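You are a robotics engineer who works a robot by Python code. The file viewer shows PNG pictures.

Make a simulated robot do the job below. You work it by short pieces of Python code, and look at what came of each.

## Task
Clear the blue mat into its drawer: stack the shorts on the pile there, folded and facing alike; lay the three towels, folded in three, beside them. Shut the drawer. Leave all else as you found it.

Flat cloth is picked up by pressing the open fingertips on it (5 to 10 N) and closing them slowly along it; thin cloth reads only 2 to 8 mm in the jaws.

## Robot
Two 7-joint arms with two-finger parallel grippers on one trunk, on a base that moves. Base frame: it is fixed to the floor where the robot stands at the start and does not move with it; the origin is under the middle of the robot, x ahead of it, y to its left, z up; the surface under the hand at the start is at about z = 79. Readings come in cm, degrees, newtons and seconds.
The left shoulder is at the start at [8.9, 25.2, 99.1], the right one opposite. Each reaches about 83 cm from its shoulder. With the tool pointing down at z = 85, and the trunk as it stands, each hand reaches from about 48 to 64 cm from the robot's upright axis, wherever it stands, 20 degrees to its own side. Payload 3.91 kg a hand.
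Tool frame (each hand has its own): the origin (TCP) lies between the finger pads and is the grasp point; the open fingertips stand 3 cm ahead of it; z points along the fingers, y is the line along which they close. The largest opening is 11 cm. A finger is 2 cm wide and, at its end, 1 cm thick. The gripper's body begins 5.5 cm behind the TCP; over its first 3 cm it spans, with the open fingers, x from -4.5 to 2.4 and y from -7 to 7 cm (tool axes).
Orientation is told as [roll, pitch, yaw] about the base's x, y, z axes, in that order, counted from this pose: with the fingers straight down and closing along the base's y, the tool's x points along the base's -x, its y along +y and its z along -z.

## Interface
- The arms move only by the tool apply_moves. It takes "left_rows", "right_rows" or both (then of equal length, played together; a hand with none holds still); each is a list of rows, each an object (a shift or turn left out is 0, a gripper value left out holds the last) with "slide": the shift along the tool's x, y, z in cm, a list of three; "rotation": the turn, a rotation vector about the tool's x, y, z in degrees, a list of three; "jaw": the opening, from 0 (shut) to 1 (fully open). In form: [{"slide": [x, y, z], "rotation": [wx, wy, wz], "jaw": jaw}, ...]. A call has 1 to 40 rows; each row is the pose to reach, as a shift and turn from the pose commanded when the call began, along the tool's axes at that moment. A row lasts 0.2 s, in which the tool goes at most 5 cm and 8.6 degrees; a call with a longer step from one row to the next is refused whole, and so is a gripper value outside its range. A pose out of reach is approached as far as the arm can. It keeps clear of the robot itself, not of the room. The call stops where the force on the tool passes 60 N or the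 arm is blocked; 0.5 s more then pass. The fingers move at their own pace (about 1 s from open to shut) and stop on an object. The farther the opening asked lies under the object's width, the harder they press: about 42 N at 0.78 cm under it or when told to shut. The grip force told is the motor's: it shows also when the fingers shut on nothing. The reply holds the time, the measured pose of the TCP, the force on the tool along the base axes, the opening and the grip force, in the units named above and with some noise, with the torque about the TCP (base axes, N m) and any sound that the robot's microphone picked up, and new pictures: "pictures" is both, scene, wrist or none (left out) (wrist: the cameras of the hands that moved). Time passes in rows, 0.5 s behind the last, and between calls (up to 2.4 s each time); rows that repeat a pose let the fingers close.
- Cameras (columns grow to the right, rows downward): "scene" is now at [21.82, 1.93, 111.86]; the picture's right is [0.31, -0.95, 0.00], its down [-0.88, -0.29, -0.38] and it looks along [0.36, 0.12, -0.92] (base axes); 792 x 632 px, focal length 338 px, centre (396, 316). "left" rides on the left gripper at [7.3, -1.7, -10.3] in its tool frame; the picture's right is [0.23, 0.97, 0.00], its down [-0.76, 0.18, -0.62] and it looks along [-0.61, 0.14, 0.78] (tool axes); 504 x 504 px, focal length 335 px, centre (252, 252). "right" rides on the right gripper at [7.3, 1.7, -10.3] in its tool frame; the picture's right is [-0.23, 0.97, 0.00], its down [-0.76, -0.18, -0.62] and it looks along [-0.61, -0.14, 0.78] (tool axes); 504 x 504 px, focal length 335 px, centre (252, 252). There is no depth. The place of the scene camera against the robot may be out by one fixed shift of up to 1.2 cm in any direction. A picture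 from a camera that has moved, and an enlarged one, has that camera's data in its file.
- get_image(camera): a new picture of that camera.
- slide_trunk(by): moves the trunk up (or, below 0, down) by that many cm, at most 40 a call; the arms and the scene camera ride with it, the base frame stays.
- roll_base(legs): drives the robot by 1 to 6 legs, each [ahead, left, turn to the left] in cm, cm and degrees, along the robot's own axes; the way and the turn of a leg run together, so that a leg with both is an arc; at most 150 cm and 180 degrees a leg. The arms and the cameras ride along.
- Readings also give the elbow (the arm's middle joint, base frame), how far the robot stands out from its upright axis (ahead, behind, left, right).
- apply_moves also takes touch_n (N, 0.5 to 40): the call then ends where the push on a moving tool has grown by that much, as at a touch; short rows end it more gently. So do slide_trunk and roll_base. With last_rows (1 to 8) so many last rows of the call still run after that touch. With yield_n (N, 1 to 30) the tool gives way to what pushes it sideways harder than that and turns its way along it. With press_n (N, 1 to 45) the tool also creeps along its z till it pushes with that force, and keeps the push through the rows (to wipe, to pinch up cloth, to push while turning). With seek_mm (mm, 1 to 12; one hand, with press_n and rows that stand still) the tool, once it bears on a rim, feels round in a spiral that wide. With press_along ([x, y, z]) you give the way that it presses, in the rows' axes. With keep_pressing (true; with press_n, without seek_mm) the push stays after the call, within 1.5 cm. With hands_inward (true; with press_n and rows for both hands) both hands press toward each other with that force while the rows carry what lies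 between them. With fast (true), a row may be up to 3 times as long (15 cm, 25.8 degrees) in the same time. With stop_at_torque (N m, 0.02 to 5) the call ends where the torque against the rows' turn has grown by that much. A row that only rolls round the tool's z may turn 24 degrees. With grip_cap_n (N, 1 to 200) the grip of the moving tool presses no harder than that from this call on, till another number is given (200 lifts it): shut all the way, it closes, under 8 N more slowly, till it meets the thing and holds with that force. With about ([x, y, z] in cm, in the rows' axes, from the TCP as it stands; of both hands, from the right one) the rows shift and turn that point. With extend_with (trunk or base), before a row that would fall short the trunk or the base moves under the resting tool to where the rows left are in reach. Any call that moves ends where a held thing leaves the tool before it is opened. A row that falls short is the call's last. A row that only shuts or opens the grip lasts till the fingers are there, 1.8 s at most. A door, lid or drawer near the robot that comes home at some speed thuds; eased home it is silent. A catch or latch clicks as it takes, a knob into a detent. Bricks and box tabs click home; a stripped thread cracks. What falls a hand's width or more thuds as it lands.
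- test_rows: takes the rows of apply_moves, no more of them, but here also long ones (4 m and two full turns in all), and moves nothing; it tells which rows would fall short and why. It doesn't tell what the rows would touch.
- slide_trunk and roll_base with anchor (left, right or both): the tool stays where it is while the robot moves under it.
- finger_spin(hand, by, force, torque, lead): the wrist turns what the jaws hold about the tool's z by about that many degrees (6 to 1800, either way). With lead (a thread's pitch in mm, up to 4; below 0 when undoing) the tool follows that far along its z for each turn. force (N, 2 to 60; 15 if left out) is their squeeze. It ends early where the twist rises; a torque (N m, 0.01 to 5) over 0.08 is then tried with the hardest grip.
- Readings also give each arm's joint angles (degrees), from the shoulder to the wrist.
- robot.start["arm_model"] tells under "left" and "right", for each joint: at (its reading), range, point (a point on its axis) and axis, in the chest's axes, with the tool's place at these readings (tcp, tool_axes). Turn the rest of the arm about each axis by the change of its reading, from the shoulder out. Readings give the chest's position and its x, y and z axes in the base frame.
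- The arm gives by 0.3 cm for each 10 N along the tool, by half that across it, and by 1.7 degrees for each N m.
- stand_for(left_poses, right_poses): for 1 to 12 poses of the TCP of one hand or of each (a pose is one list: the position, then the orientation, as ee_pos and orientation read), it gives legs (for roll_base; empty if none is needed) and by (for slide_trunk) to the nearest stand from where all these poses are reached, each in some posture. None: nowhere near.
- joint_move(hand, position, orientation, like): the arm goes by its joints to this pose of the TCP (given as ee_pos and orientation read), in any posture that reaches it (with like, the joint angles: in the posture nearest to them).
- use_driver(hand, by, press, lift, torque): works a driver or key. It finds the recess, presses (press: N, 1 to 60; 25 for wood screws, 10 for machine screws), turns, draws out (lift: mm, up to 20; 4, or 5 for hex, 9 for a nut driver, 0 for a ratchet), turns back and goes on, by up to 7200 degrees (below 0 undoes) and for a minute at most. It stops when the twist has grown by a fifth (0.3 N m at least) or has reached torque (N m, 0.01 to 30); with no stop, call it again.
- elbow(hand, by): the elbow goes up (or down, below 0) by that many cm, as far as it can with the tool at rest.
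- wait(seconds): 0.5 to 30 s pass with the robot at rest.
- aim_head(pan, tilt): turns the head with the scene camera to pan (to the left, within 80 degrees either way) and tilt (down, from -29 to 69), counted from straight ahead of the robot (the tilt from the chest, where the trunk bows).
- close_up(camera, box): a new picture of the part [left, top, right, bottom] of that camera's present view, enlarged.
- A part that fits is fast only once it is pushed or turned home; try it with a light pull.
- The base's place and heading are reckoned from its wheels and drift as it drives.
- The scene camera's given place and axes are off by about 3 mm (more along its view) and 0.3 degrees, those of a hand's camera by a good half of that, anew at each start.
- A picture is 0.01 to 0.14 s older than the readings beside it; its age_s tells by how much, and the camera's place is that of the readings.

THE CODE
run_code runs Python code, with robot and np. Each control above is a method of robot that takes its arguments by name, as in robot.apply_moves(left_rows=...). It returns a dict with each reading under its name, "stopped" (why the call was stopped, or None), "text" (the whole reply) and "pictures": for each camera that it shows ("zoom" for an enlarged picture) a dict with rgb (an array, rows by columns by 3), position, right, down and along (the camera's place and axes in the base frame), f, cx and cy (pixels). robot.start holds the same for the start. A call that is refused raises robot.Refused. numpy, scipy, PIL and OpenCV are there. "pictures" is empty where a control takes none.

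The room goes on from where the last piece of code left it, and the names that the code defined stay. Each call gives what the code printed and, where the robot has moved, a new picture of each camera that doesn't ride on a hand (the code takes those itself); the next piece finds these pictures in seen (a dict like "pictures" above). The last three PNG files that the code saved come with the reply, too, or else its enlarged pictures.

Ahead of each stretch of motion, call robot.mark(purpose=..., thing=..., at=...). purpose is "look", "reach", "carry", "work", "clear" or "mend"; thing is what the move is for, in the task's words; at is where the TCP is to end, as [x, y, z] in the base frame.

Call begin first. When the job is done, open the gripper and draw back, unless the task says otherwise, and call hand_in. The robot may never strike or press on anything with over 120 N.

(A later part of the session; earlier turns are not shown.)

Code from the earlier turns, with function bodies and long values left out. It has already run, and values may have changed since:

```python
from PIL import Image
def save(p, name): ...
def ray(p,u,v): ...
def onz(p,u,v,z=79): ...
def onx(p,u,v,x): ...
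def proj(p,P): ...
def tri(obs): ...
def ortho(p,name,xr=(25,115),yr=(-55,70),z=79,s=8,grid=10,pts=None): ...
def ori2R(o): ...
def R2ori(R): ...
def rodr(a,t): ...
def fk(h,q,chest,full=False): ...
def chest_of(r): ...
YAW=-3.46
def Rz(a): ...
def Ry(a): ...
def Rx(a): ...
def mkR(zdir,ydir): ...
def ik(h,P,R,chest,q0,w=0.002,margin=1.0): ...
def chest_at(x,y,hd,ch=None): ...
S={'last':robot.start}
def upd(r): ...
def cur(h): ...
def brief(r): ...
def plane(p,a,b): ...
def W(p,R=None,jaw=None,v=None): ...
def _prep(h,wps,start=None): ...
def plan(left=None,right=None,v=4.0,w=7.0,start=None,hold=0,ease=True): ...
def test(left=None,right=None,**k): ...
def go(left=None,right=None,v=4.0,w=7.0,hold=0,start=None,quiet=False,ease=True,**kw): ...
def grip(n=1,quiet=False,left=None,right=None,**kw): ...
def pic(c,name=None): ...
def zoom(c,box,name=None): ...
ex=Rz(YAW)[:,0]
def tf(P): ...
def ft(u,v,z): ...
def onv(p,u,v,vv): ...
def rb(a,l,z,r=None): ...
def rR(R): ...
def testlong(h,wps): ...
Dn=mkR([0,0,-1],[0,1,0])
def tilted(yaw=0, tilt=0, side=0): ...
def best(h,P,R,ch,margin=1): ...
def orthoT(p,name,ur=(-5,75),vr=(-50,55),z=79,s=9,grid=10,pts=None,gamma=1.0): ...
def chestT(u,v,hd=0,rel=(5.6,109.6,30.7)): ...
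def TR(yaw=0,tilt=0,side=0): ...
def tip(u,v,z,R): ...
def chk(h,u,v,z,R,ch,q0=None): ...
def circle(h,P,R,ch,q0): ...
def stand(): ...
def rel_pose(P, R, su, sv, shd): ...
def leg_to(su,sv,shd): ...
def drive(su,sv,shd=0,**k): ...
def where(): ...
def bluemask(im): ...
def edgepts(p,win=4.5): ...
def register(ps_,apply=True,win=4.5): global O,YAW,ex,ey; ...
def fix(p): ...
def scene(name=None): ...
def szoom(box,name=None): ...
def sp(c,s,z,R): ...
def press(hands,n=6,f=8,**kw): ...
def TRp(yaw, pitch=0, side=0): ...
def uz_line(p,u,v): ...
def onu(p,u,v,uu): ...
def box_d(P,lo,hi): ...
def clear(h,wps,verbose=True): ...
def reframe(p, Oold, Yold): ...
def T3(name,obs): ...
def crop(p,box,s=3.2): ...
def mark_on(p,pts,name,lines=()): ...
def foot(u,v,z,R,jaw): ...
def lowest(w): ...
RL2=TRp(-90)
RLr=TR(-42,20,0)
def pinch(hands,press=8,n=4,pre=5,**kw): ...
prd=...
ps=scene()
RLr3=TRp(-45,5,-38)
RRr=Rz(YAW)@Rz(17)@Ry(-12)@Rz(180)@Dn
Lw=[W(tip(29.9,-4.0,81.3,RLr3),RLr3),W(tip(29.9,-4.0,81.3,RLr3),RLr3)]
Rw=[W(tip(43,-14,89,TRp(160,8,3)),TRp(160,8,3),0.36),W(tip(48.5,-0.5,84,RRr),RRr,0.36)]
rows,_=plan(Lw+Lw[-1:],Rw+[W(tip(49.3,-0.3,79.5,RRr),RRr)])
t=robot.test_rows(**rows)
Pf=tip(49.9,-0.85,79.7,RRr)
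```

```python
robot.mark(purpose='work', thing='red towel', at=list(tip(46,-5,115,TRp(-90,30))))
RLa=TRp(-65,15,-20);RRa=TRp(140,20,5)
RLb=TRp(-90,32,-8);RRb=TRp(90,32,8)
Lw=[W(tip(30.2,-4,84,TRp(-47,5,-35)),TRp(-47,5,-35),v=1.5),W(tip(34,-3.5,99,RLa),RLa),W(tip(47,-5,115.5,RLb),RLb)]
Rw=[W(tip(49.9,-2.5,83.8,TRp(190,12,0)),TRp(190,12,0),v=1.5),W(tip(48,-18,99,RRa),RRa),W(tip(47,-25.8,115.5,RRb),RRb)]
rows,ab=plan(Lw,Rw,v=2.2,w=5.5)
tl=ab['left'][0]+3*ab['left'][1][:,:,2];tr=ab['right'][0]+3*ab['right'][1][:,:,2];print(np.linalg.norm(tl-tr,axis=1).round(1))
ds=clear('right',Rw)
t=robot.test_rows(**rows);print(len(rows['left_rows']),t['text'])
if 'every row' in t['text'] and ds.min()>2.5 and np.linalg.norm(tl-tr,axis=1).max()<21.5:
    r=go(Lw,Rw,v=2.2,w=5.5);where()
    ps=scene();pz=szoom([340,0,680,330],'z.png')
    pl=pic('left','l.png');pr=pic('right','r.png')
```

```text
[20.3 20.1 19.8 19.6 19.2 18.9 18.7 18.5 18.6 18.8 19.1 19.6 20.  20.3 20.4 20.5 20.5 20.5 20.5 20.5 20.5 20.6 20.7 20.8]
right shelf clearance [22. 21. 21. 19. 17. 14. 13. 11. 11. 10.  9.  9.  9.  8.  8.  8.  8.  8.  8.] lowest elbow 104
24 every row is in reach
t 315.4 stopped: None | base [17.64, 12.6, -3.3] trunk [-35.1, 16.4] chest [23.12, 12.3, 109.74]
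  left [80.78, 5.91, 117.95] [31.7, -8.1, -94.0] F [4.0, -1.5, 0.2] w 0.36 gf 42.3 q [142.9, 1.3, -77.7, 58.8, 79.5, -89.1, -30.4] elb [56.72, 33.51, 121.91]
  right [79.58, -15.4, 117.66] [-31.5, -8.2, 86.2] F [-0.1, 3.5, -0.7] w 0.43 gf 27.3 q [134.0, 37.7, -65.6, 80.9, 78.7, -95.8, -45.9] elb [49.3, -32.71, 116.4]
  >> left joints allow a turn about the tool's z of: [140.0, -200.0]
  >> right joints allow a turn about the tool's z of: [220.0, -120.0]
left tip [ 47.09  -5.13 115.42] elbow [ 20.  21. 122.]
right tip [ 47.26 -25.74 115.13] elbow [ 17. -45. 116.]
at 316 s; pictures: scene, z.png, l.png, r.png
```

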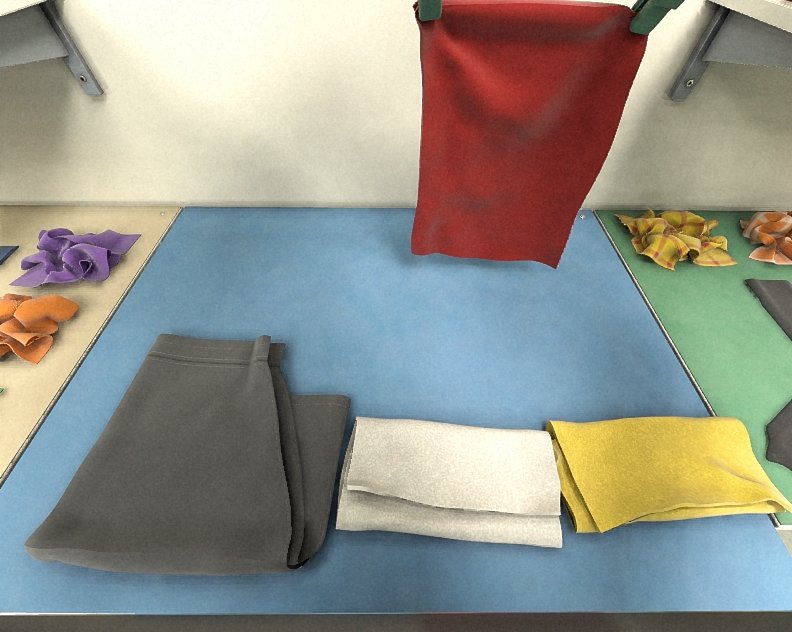

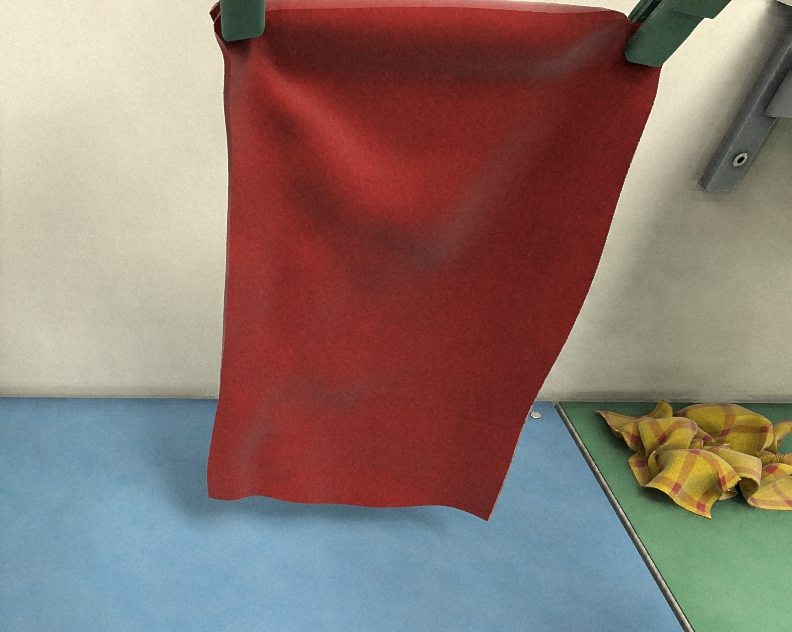

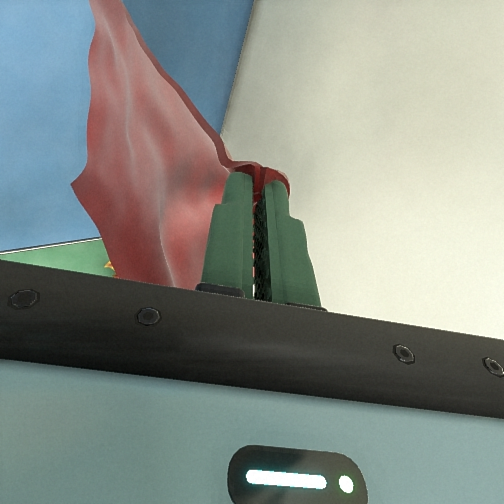

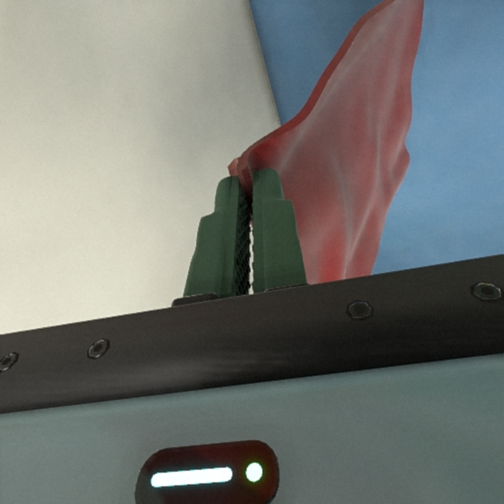

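```python
vl,vr=-5.3,-25.5
path=[(45,111.5,28),(41.5,108,24),(31.5,98.3,10),(19.3,88.3,-10)]
Lw=[W(tip(u,vl,z,TRp(-90,pt,-8)),TRp(-90,pt,-8)) for u,z,pt in path]
Rw=[W(tip(u,vr,z+0.3,TRp(90,pt,8)),TRp(90,pt,8)) for u,z,pt in path]
ds=clear('right',Rw)
rows,_=plan(Lw,Rw,v=1.6,w=5);t=robot.test_rows(**rows);print(len(rows['left_rows']),t['text'])
if 'every row' in t['text'] and ds.min()>2.5:
    r=go(Lw,Rw,v=1.6,w=5);where();ps=scene()
    pl=pic('left','l.png');pr=pic('right','r.png')
    orthoT(ps,'o.png',z=79.4,ur=(10,55),vr=(-40,10),s=14,grid=5)
```

```text
right shelf clearance [ 8.  8.  8.  8.  9. 10. 12. 12. 13. 14. 15.] lowest elbow 106
25 every row is in reach
t 323.8 stopped: None | base [17.65, 12.6, -3.3] trunk [-35.1, 16.4] chest [23.1, 12.3, 109.74]
  left [55.15, 7.42, 91.25] [-9.7, -8.1, -93.5] F [3.5, 0.8, 0.4] w 0.36 gf 41.8 q [116.0, 13.8, -83.3, 108.3, 96.5, -87.9, 3.6] elb [59.48, 40.51, 106.41]
  right [53.8, -13.78, 91.51] [9.5, -8.0, 86.5] F [-0.2, 1.5, -0.7] w 0.43 gf 27.6 q [108.9, 61.9, -73.7, 127.8, 101.2, -94.6, -24.2] elb [39.7, -42.01, 105.81]
  >> left joints allow a turn about the tool's z of: [170.0, -170.0]
  >> right joints allow a turn about the tool's z of: [190.0, -150.0]
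left tip [19.34 -5.33 88.32] elbow [ 22.  28. 106.]
right tip [ 19.37 -25.74  88.58] elbow [  8. -55. 106.]
at 324 s; pictures: scene, l.png, r.png, o.png
```

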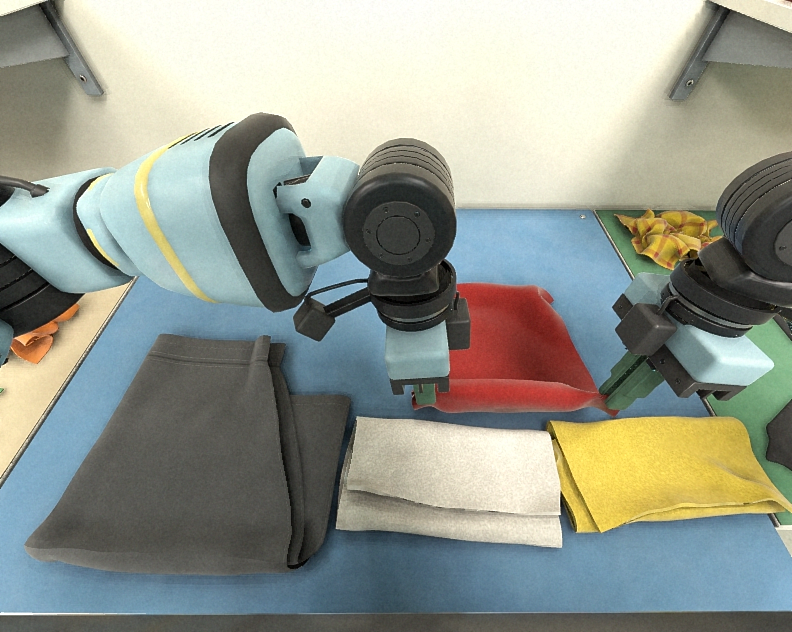

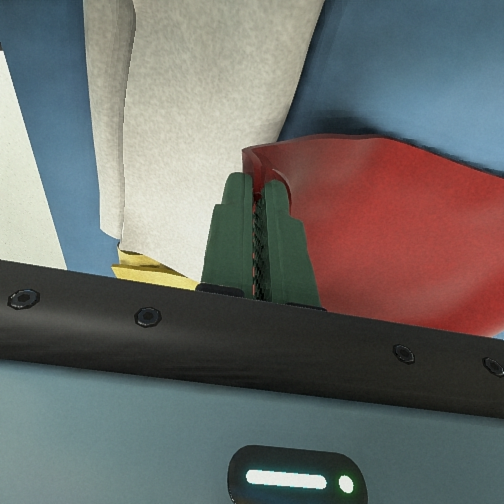

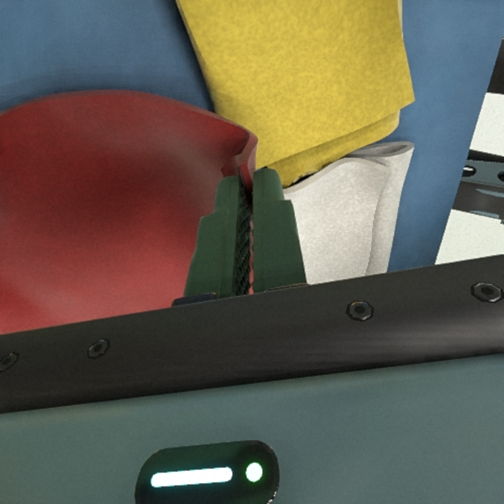

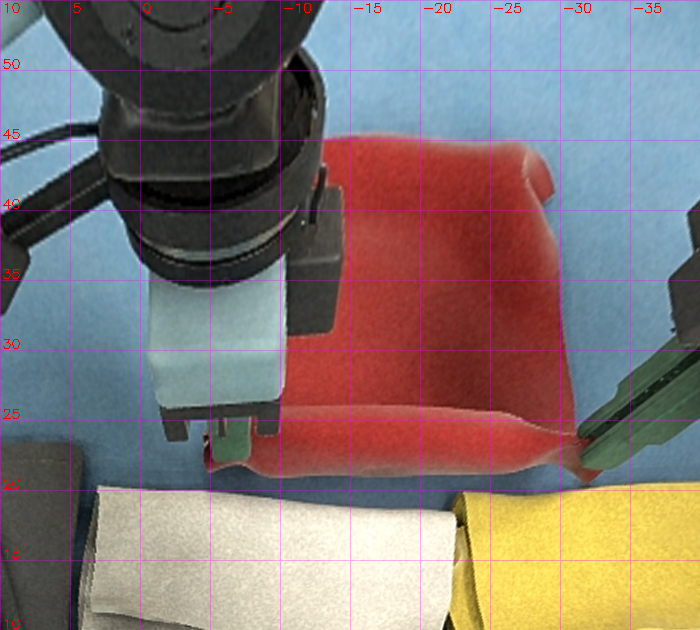

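```python
RLf=TRp(-90,-35,-8);RRf=TRp(90,-35,8)
Lw=[W(tip(23.5,-5.8,86,TRp(-90,-25,-8)),TRp(-90,-25,-8)),W(tip(28.8,-6.2,81.5,RLf),RLf)]
Rw=[W(tip(23.5,-26.1,86.4,TRp(90,-25,8)),TRp(90,-25,8)),W(tip(28.6,-26.5,82,RRf),RRf)]
ds=clear('right',Rw)
rows,_=plan(Lw,Rw,v=1.2,w=6);t=robot.test_rows(**rows);print(len(rows['left_rows']),t['text'])
if 'every row' in t['text'] and ds.min()>2.5:
    r=go(Lw,Rw,v=1.2,w=6);where()
    ps=scene();pz=szoom([380,250,660,450],'z.png')
    pl=pic('left','l.png')
    orthoT(pz,'o.png',z=79.6,ur=(16,52),vr=(-36,4),s=18,grid=2);
```

```text
right shelf clearance [14. 12. 10. 10. 10. 11.] lowest elbow 102
12 every row is in reach
t 326.7 stopped: None | base [17.64, 12.6, -3.3] trunk [-35.1, 16.4] chest [23.14, 12.3, 109.62]
  left [65.73, 5.77, 83.85] [-35.0, -7.9, -93.9] F [2.9, 0.1, 0.7] w 0.36 gf 42.1 q [107.3, -0.9, -83.4, 55.2, 108.2, -101.9, -34.5] elb [58.41, 32.02, 101.19]
  right [64.1, -15.15, 84.33] [35.2, -7.8, 86.3] F [0.0, 2.4, -0.6] w 0.43 gf 27.0 q [107.9, 40.9, -85.0, 81.3, 109.6, -107.1, -48.6] elb [48.69, -34.0, 102.8]
  >> left joints allow a turn about the tool's z of: [130.0, -220.0]
  >> right joints allow a turn about the tool's z of: [230.0, -120.0]
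left tip [28.78 -6.2  81.42] elbow [ 21.  20. 101.]
right tip [ 28.5  -26.52  81.9 ] elbow [ 16. -47. 103.]
at 327 s; pictures: scene, z.png, l.png, o.png
```

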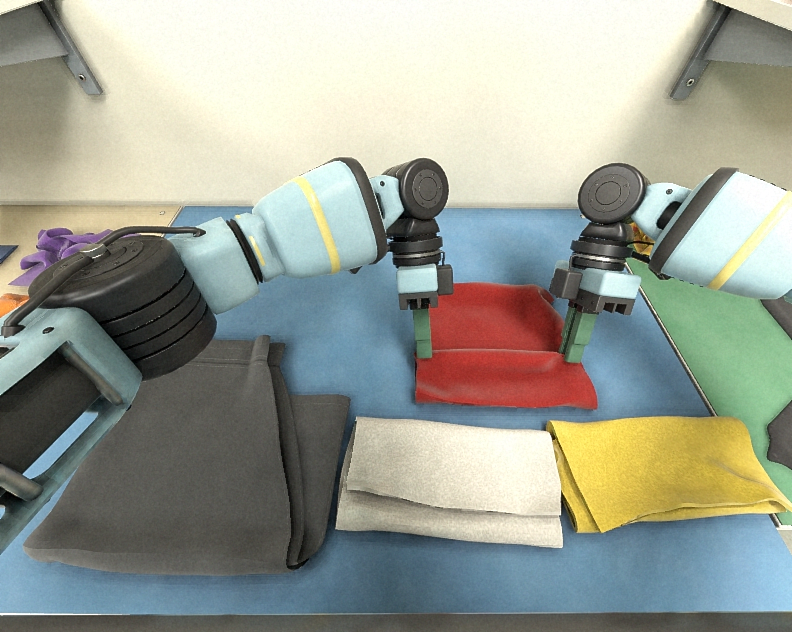

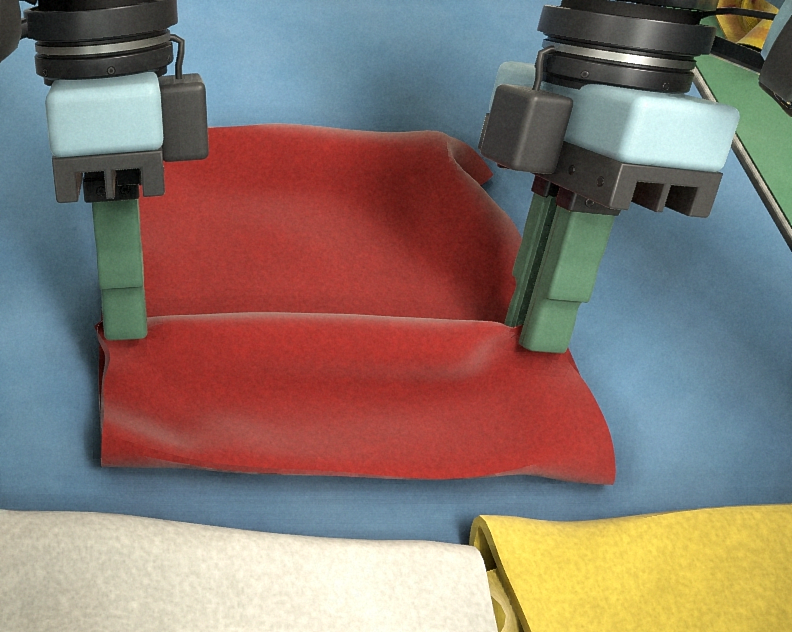

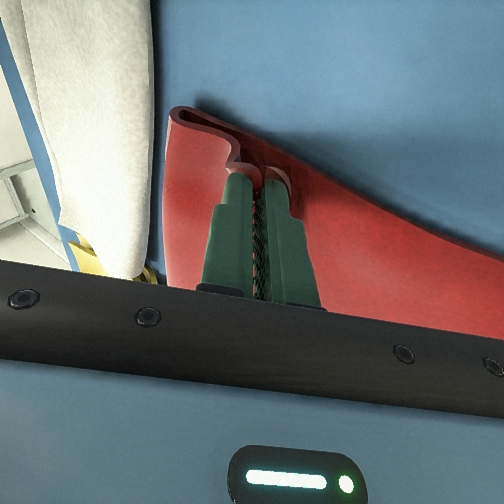

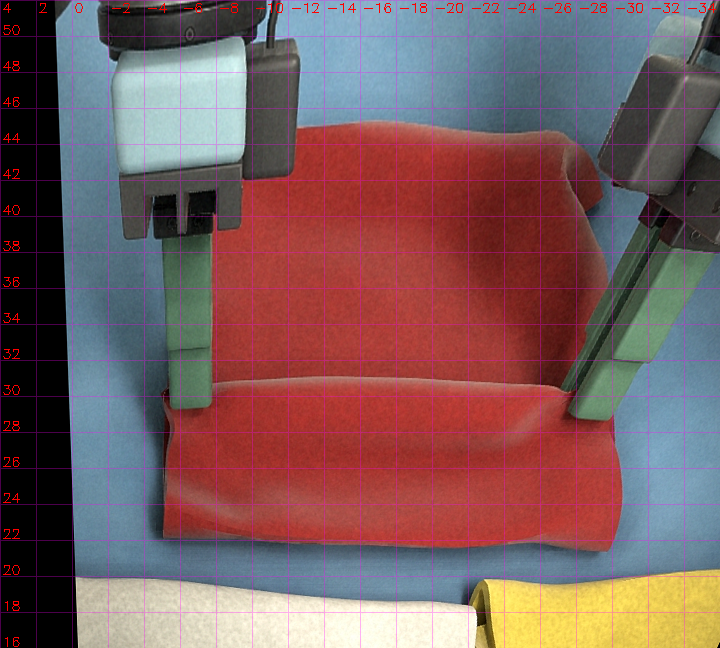

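```python
robot.mark(purpose='clear', thing='red towel', at=list(tip(42,-6,86,RL2)))
RL2r=TRp(-90,0,-8);RR2r=TRp(90,0,10)
Lw=[W(tip(28.7,-6.2,82.9,RLf),RLf,0.0,v=0.8),W(tip(29.3,-6.2,83.9,RLf),RLf,0.25,v=0.4),W(tip(34,-6,87,TRp(-90,-20,-8)),TRp(-90,-20,-8),0.33,v=2),W(tip(42,-6,86,RL2r),RL2r,0.36)]
Rw=[W(tip(28.5,-26.5,83.3,RRf),RRf,0.0,v=0.8),W(tip(29.1,-26.5,84.3,RRf),RRf,0.25,v=0.4),W(tip(34,-26,87,TRp(90,-20,8)),TRp(90,-20,8),0.33,v=2),W(tip(42,-25,86,RR2r),RR2r,0.36)]
ds=clear('right',Rw)
rows,_=plan(Lw,Rw,v=2.5);t=robot.test_rows(**rows);print(len(rows['left_rows']),t['text'])
if 'every row' in t['text'] and ds.min()>2.5:
    r=go(Lw,Rw,v=2.5);where()
    ps=scene();pz=szoom([380,250,660,450],'z.png')
    pl=pic('left');pr=pic('right')
    orthoT(pz,'o.png',z=79.6,ur=(16,52),vr=(-36,4),s=18,grid=2)
    a=orthoT(pl,None,ur=(28,52),vr=(-22,2),z=79.1,s=20,grid=2);b=orthoT(pr,None,ur=(28,52),vr=(-36,-12),z=79.7,s=20,grid=2)
    Image.fromarray(np.hstack([a,b])).save('h.png')
```

```text
right shelf clearance [10. 10. 10.  9.  9.  9.  8.  7.  7.  7.  7.  7.] lowest elbow 103
12 every row is in reach
t 329.6 stopped: None | base [17.64, 12.6, -3.3] trunk [-35.1, 16.4] chest [23.11, 12.28, 109.67]
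  left [77.35, 5.42, 88.95] [-0.2, -8.0, -93.7] F [3.5, 2.3, 0.4] w 3.96 gf 0.1 q [117.8, 1.0, -86.2, 57.2, 90.3, -85.0, -34.4] elb [59.42, 32.98, 107.19]
  right [76.0, -14.61, 88.92] [0.3, -9.8, 86.2] F [-0.2, -0.3, -0.1] w 3.96 gf 0.1 q [116.7, 40.4, -85.3, 80.6, 94.3, -85.5, -49.8] elb [49.5, -33.8, 107.0]
  >> left joints allow a turn about the tool's z of: [130.0, -200.0]
  >> right joints allow a turn about the tool's z of: [220.0, -120.0]
left tip [42.11 -5.89 85.98] elbow [ 22.  21. 107.]
right tip [ 42.06 -25.03  85.96] elbow [ 17. -46. 107.]
at 330 s; pictures: scene, z.png, o.png, h.png
```

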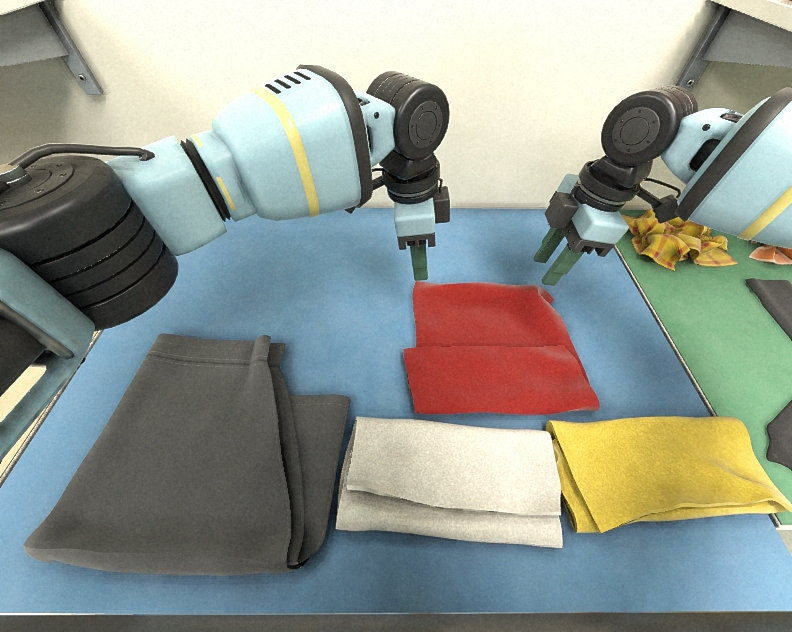

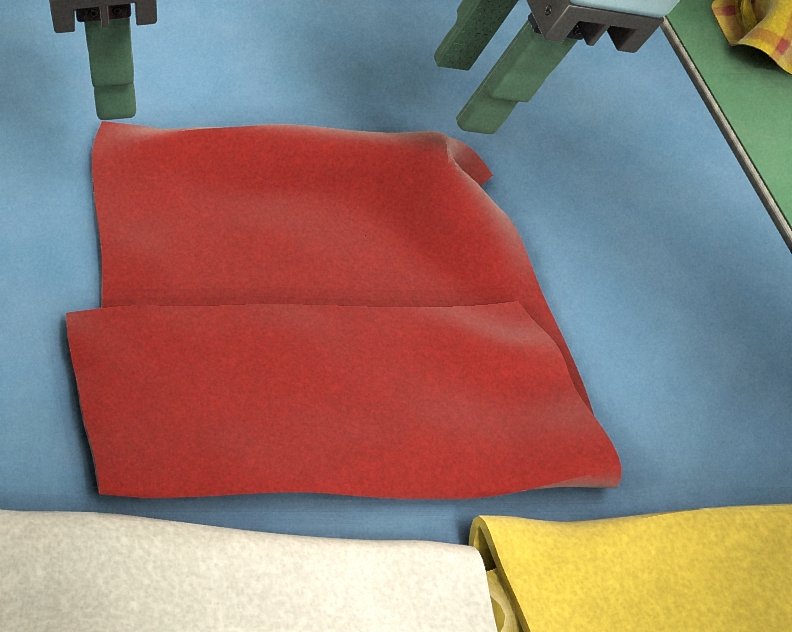

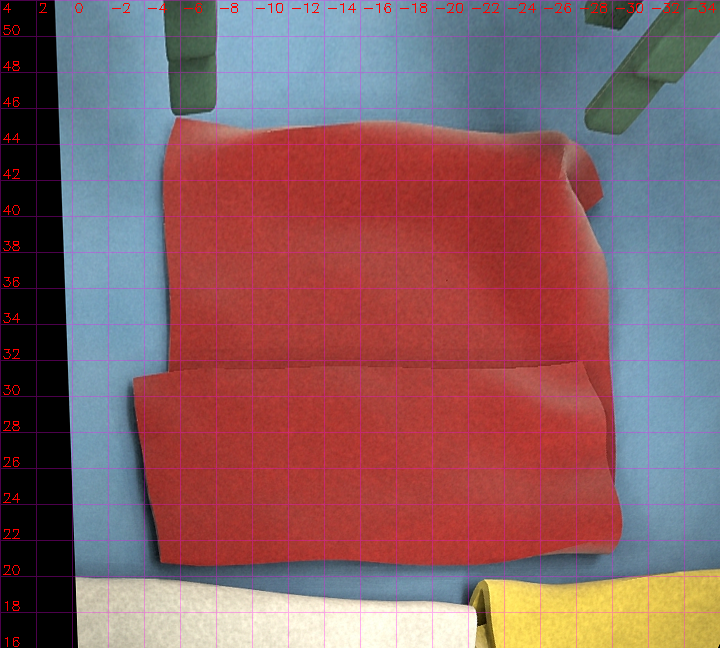

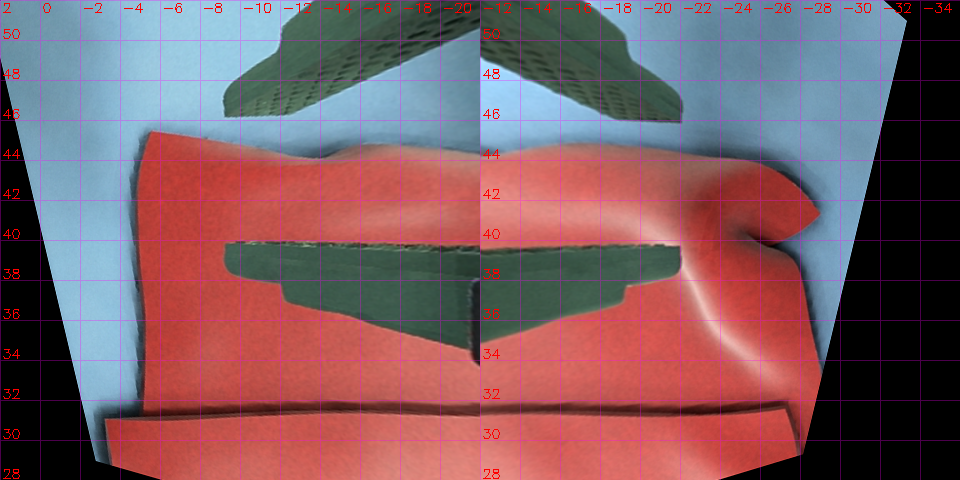

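```python
robot.mark(purpose='reach', thing='red towel', at=list(tip(42.5,-7.3,79.3,RL2r)))
Lw=[W(tip(42.5,-7.2,80.1,RL2r),RL2r,0.36,v=2)]
Rw=[W(tip(41.8,-22.4,80.7,RR2r),RR2r,0.36,v=2)]
r=go(Lw,Rw,quiet=True)
r=pinch(['left','right'],pre=6)
ps=scene();pl=pic('left','l.png');pr=pic('right','r.png')
orthoT(ps,'o.png',z=79.6,ur=(16,52),vr=(-36,4),s=18,grid=2);
```

```text
t 339.4 stopped: None | base [17.64, 12.6, -3.3] trunk [-35.1, 16.4] chest [22.98, 12.31, 109.74]
  left [77.5, 3.86, 82.08] [0.1, -8.2, -93.5] F [2.4, 1.3, 7.4] w 0.72 gf 4.4 q [111.9, -3.2, -89.3, 50.5, 87.3, -78.7, -36.9] elb [58.61, 30.6, 103.71]
  right [75.93, -11.58, 82.8] [-0.6, -10.3, 86.5] F [0.8, 0.5, 8.0] w 0.7 gf 24.4 q [110.3, 37.3, -86.1, 80.4, 89.5, -78.9, -47.6] elb [50.21, -32.3, 103.81]
  >> left joints allow a turn about the tool's z of: [130.0, -210.0]
  >> right joints allow a turn about the tool's z of: [220.0, -120.0]
left tip [42.38 -7.44 79.11] elbow [ 22.  18. 104.]
right tip [ 41.84 -21.99  79.85] elbow [ 17. -45. 104.]
at 339 s; pictures: scene, l.png, r.png, o.png
```

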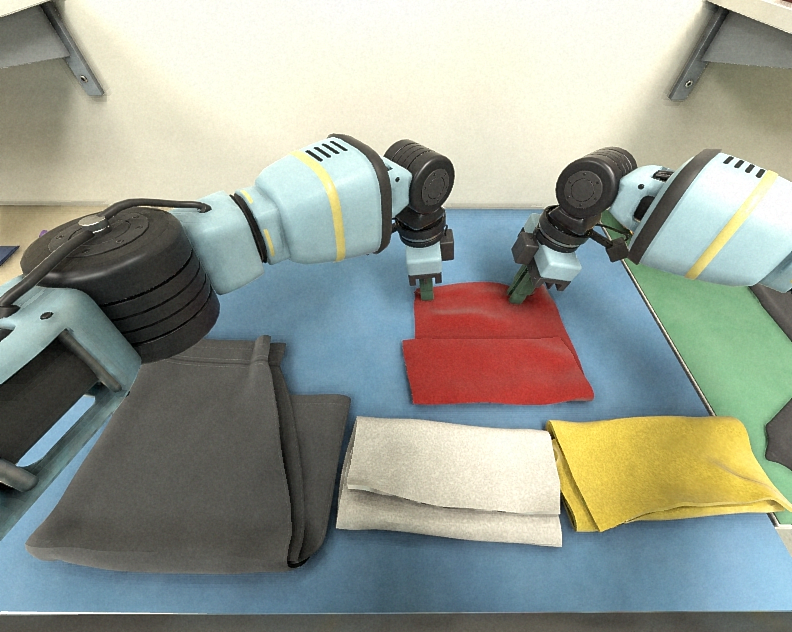

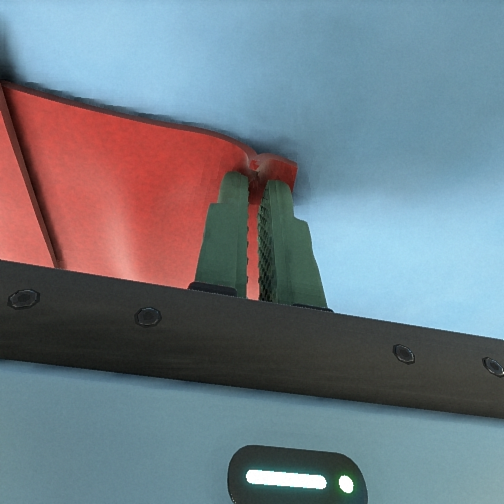

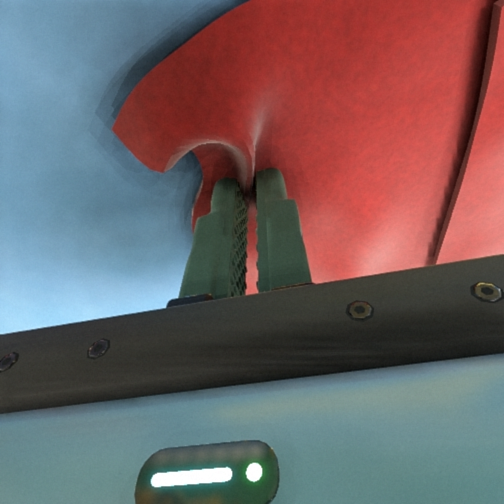

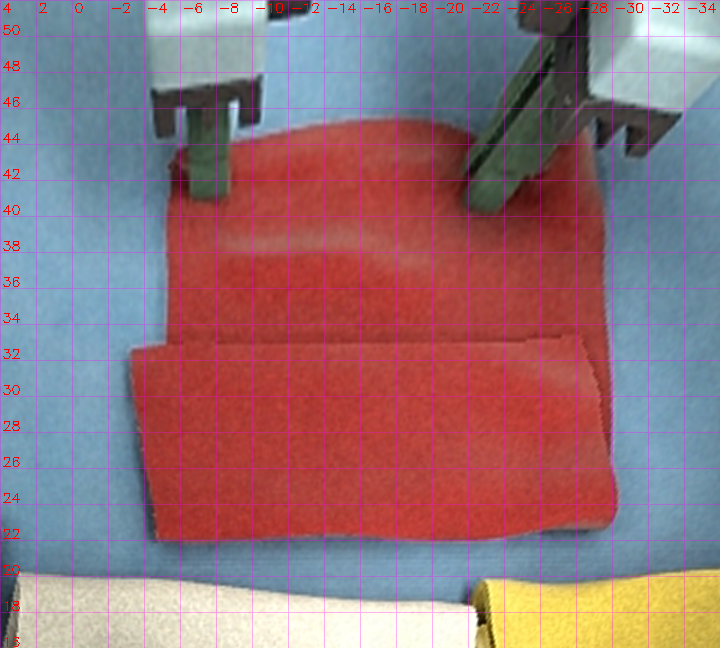

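```python
robot.mark(purpose='work', thing='red towel', at=list(tip(27.2,-7,81.5,RL2r)))
arc=[(0.01,0.4,0,0.12),(0.07,3.4,2,1.2),(0.4,7.2,8,1.2),(0.78,5.6,16,1.2),(1,2.6,20,1.2)]
Lw=[W(tip(42.4-15.1*s,-7.4+0.7*s,79.1+dz,TRp(-90,pt,-8)),TRp(-90,pt,-8),0.0,v=vv) for s,dz,pt,vv in arc]
Rw=[W(tip(41.8-14.0*s,-22.0+0.2*s,79.7+dz,TRp(90,pt,10)),TRp(90,pt,10),0.0,v=vv) for s,dz,pt,vv in arc]
rows,_=plan(Lw,Rw,v=1.2);t=robot.test_rows(**rows);print(len(rows['left_rows']),t['text'])
if 'every row' in t['text']:
    r=go(Lw,Rw,v=1.2);where()
    pl=pic('left','l.png');pr=pic('right','r.png')
```

```text
22 every row is in reach
t 344.3 stopped: None | base [17.64, 12.6, -3.3] trunk [-35.1, 16.4] chest [23.14, 12.26, 109.63]
  left [61.56, 5.53, 84.14] [19.5, -8.0, -93.9] F [4.2, -0.9, 0.4] w 0.24 gf 34.9 q [116.4, 10.9, -97.6, 110.3, 62.2, -79.8, 13.9] elb [59.59, 38.8, 105.7]
  right [60.95, -10.33, 84.74] [-19.6, -10.0, 86.2] F [-0.3, 3.4, -0.5] w 0.67 gf 23.2 q [107.7, 58.6, -88.1, 132.0, 61.9, -73.4, -11.4] elb [41.2, -40.89, 104.2]
  >> left joints allow a turn about the tool's z of: [200.0, -190.0]
  >> right joints allow a turn about the tool's z of: [190.0, -170.0]
left tip [27.36 -6.78 81.34] elbow [ 22.  27. 106.]
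right tip [ 27.78 -21.76  81.96] elbow [  9. -54. 104.]
at 344 s; pictures: scene, l.png, r.png
```

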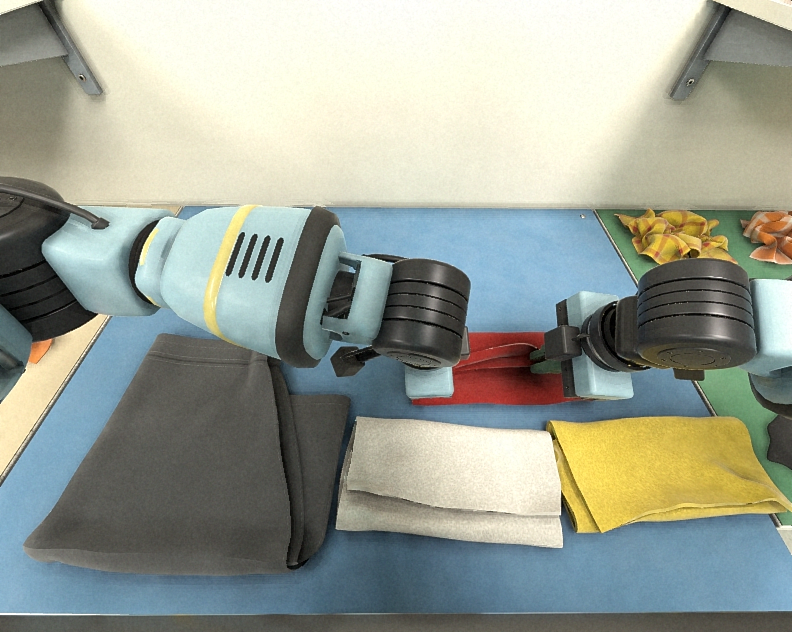

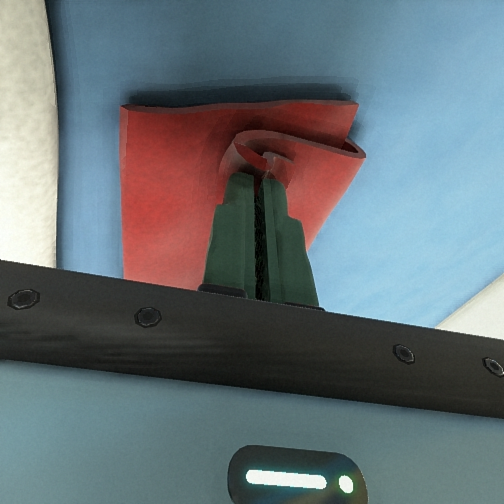

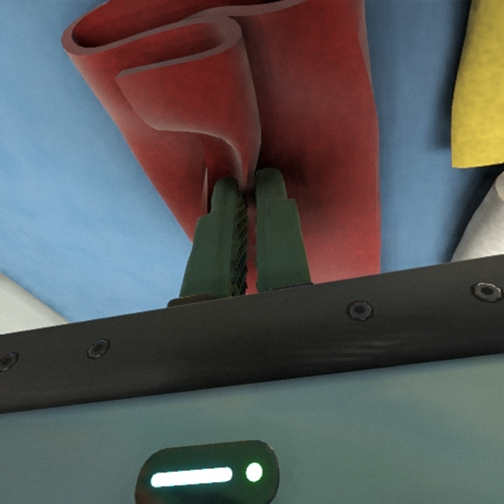

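```python
robot.mark(purpose='clear', thing='red towel', at=list(tip(20,2,90,RL2r)))
Lw=[W(tip(25.6,-6.8,81.4,TRp(-90,14,-8)),TRp(-90,14,-8),0.35,v=0.45),W(tip(21.3,-6.6,81.8,TRp(-90,0,-8)),TRp(-90,0,-8),0.35,v=1.2),W(tip(20.5,-4,86,TRp(-90,-3,-8)),TRp(-90,-3,-8),0.37),W(tip(22,8,91,TRp(-80,0,-8)),TRp(-80,0,-8),0.37)]
Rw=[W(tip(26.1,-22.3,82,TRp(90,14,10)),TRp(90,14,10),0.35,v=0.45),W(tip(21.3,-23.5,82.3,TRp(90,0,10)),TRp(90,0,10),0.35,v=1.2),W(tip(20.5,-26,86.5,TRp(90,-3,10)),TRp(90,-3,10),0.37),W(tip(22,-34,91,TRp(90,0,10)),TRp(90,0,10),0.37)]
rows,_=plan(Lw,Rw);t=robot.test_rows(**rows);print(len(rows['left_rows']),t['text'])
if 'every row' in t['text']:
    r=go(Lw,Rw);where()
    ps=scene();pz=szoom([380,290,640,440],'z.png')
    orthoT(ps,'o.png',z=80.2,ur=(0,42),vr=(-50,42),s=11,grid=5)
```

```text
13 every row is in reach
t 347.4 stopped: None | base [17.64, 12.59, -3.3] trunk [-35.1, 16.4] chest [23.12, 12.26, 109.67]
  left [58.03, 20.69, 93.97] [-1.1, -8.1, -83.3] F [3.5, 2.1, 0.3] w 4.06 gf 0.1 q [121.4, 38.2, -82.8, 125.0, 95.0, -87.8, 7.0] elb [55.29, 53.88, 109.39]
  right [55.41, -22.45, 93.9] [0.1, -9.9, 86.0] F [-0.2, -0.2, 0.2] w 4.06 gf 0.0 q [118.1, 77.4, -79.3, 125.9, 100.8, -89.3, -40.2] elb [31.69, -45.31, 108.69]
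  >> left joints allow a turn about the tool's z of: [180.0, -160.0]
  >> right joints allow a turn about the tool's z of: [210.0, -130.0]
left tip [21.87  8.09 91.  ] elbow [ 17.  41. 109.]
right tip [ 22.03 -34.19  90.94] elbow [ -0. -59. 109.]
at 347 s; pictures: scene, z.png, o.png
```

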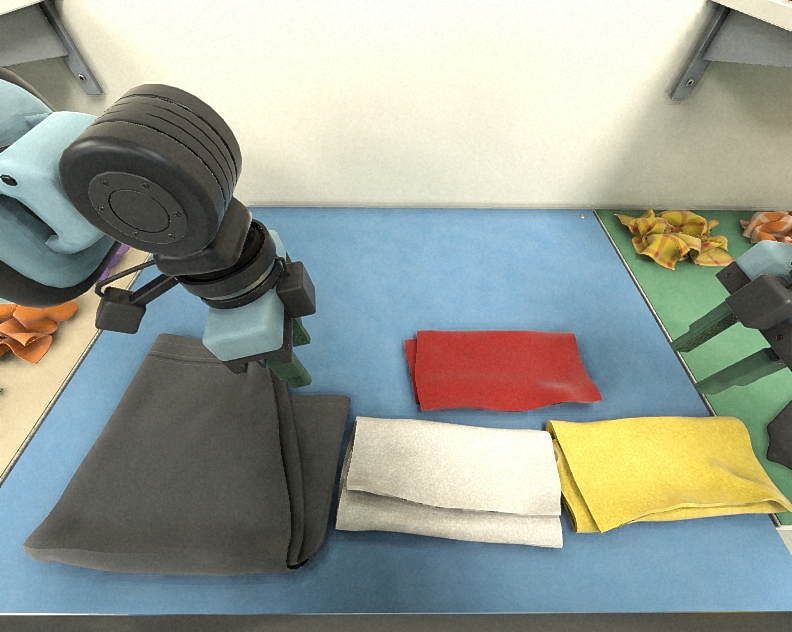

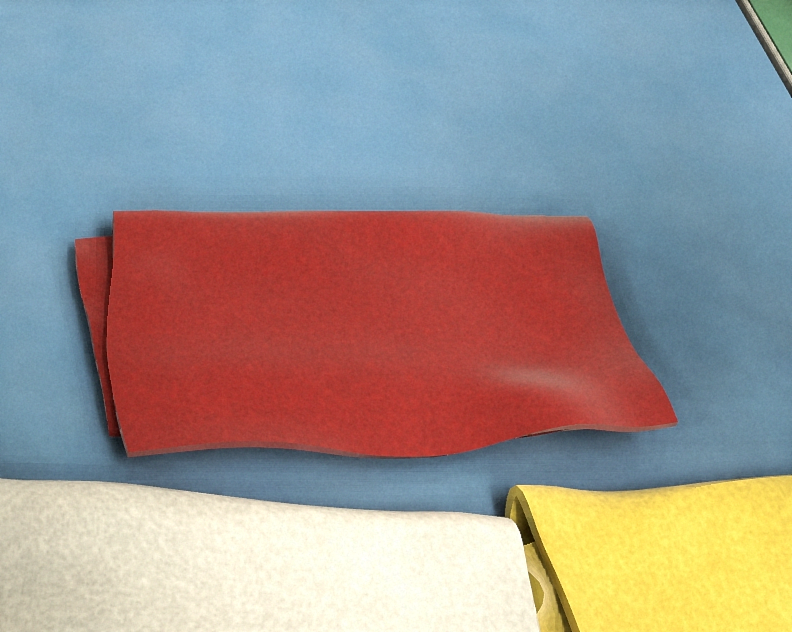

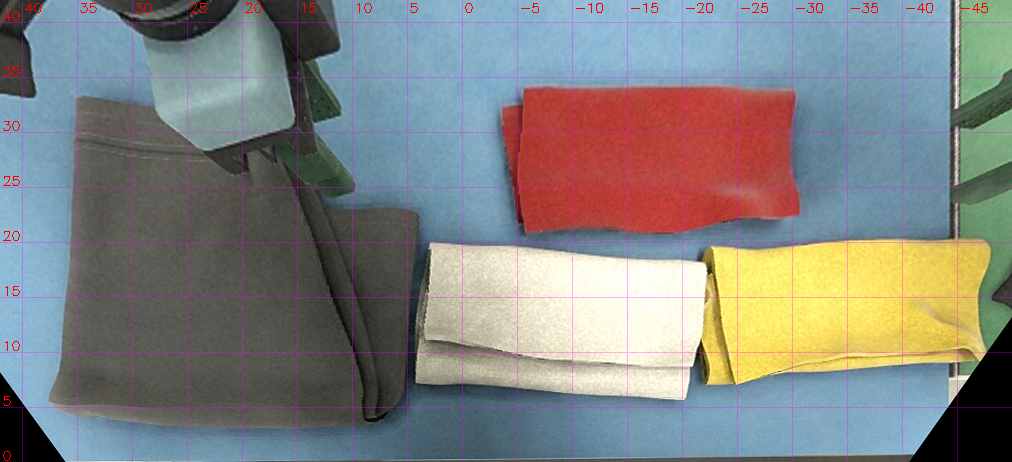

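```python
robot.mark(purpose='reach', thing='drawer handle', at=list(ft(-4.2,0,70.5)))
r=robot.aim_head(pan=0,tilt=42)
r=drive(-77,13.5,0);where()
ps=scene();register(ps,False);register(ps,True)
pz=szoom([380,260,580,400],'z.png')
```

```text
t 352.1 stopped: None | base [-42.18, 32.29, -3.6] trunk [-35.0, 16.4] chest [-36.49, 31.81, 109.66]
  left [-1.54, 40.01, 93.91] [-1.1, -8.0, -83.5] F [3.4, 1.9, 0.5] w 4.06 gf 0.0 q [121.5, 38.0, -82.9, 124.9, 94.9, -87.8, 7.0] elb [-4.2, 73.31, 109.39]
  right [-4.37, -3.02, 93.86] [0.1, -9.9, 85.8] F [0.0, 0.2, -0.4] w 4.06 gf 0.0 q [118.1, 77.4, -79.3, 126.1, 100.8, -89.4, -40.1] elb [-28.2, -25.8, 108.68]
  stand [-78.9  13.6   0.1]
left tip [-38.83  23.52  90.94] elbow [-44.  57. 109.]
right tip [-38.88 -18.67  90.9 ] elbow [-61. -43. 109.]
register du 0.33 dv -0.48 dyaw 0.03 {'L': (62, 65), 'R': (0, 50), 'F': (83, 87), 'B': (4, 85)}
register du 0.33 dv -0.48 dyaw 0.03 {'L': (62, 65), 'R': (0, 50), 'F': (83, 87), 'B': (4, 85)}
at 352 s; pictures: scene, z.png
```

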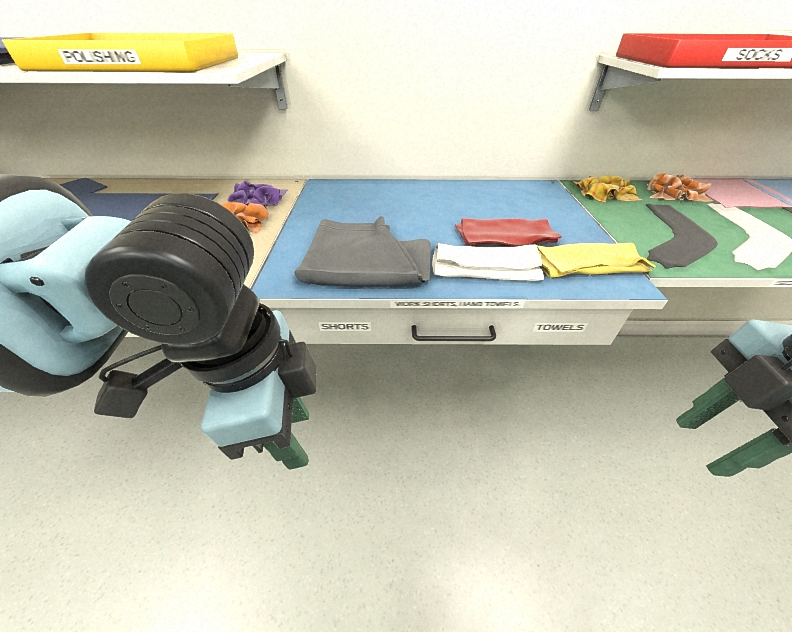

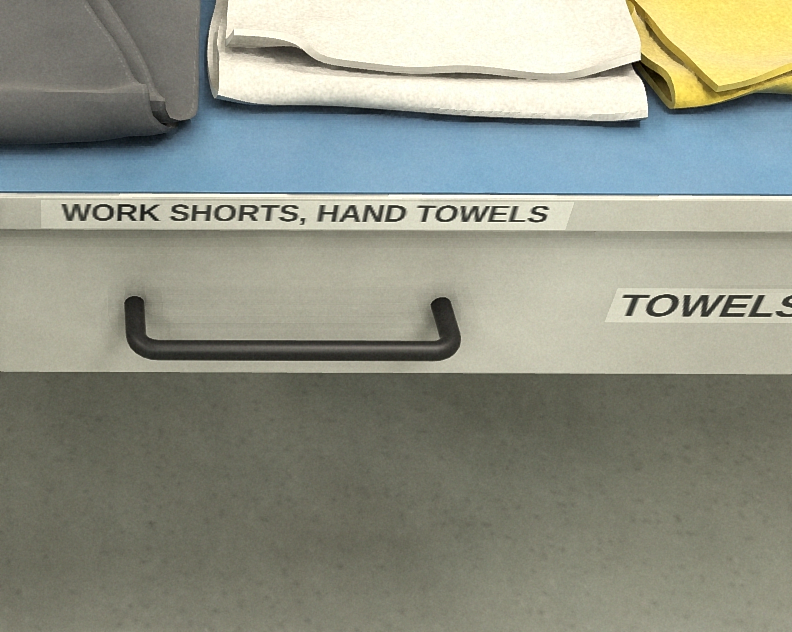

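```python
print(tf(onz(pz,293,350,70.2)))
RH=Rz(YAW)@mkR([np.cos(np.radians(20)),0,-np.sin(np.radians(20))],[0,0,-1])
bar=ft(-3.3,0,70.2);pre=bar-RH[:,2]*6
Rw=[W(pre,RH,0.35)]
rows,_=plan(None,Rw+[W(bar-RH[:,2]*0.9,RH),W(bar-RH[:,2]*0.9-ex*44,RH)]);t=robot.test_rows(**rows);print(len(rows['right_rows']),t['text'])
r=go(None,Rw);where()
pr=pic('right');mark_on(pr,[(-3.3,v,70.2) for v in (-6,-3,0,3,6,9)],'r.png');
```

```text
[-3.75  0.58 70.2 ]
Traceback (most recent call last):
  File "code116", line 6, in <module>
    rows,_=plan(None,Rw+[W(bar-RH[:,2]*0.9,RH),W(bar-RH[:,2]*0.9-ex*44,RH)]);t=robot.test_rows(**rows);print(len(rows['right_rows']),t['text'])
                                                                               ~~~~~~~~~~~~~~~^^^^^^^^
Refused: the rows must be a list of 1 to 40 entries
at 352 s; pictures: none, as the robot has not moved
```

```python
import inspect
print(where()); print(stand())
p=scene()
```

```text
left tip [-39.14  24.02  90.94] elbow [-44.  58. 109.]
right tip [-39.22 -18.17  90.9 ] elbow [-62. -43. 109.]
None
(np.float64(-79.22045190684527), np.float64(14.126427282754003), np.float64(0.08365777425394239))
at 352 s; pictures: none, as the robot has not moved
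```

```python
p=scene()
save(p,'s.png') if 'name' not in inspect.signature(save).parameters else None
Image.fromarray(np.asarray(p['rgb']).astype(np.uint8)).save('s.png')
orthoT(p,'o.png',ur=(-10,50),vr=(-55,50),s=10)
print(RH, bar, pre, tf(bar), tf(pre))
print(S['last']['text'])
```

```text
[[-0.06 -0.34  0.94]
 [-1.    0.02 -0.06]
 [ 0.   -0.94 -0.34]] [32.68 13.32 70.2 ] [27.05 13.68 72.25] [-3.3 -0.  70.2] [-8.94 -0.   72.25]
time_s: 352.1
left_ee_pos: [-1.54, 40.01, 93.91]
left_orientation: [-1.1, -8.0, -83.5]
left_force: [3.4, 1.9, 0.5]
left_moment: [-0.22, 0.43, -0.06]
left_grip_width: 4.06
left_gripper_force: 0.0
left_joint angles: [121.5, 38.0, -82.9, 124.9, 94.9, -87.8, 7.0]
left_elbow: [-4.2, 73.31, 109.39]
right_ee_pos: [-4.37, -3.02, 93.86]
right_orientation: [0.1, -9.9, 85.8]
right_force: [0.0, 0.2, -0.4]
right_moment: [-0.03, 0.0, 0.0]
right_grip_width: 4.06
right_gripper_force: 0.0
right_joint angles: [118.1, 77.4, -79.3, 126.1, 100.8, -89.4, -40.1]
right_elbow: [-28.2, -25.8, 108.68]
trunk travel left (down, up): [-35.0, 16.4]
robot x, y, heading: [-42.18, 32.29, -3.6]
stands out: [46.0, 31.0, 50.0, 64.0]
chest position: [-36.49, 31.81, 109.66]
chest axes: [[0.8577, -0.0525, -0.5115], [0.0612, 0.9981, 0.0002], [0.5105, -0.0314, 0.8593]]
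head pan, tilt: [0.0, 42.1]
at 352 s; pictures: s.png, o.png
```

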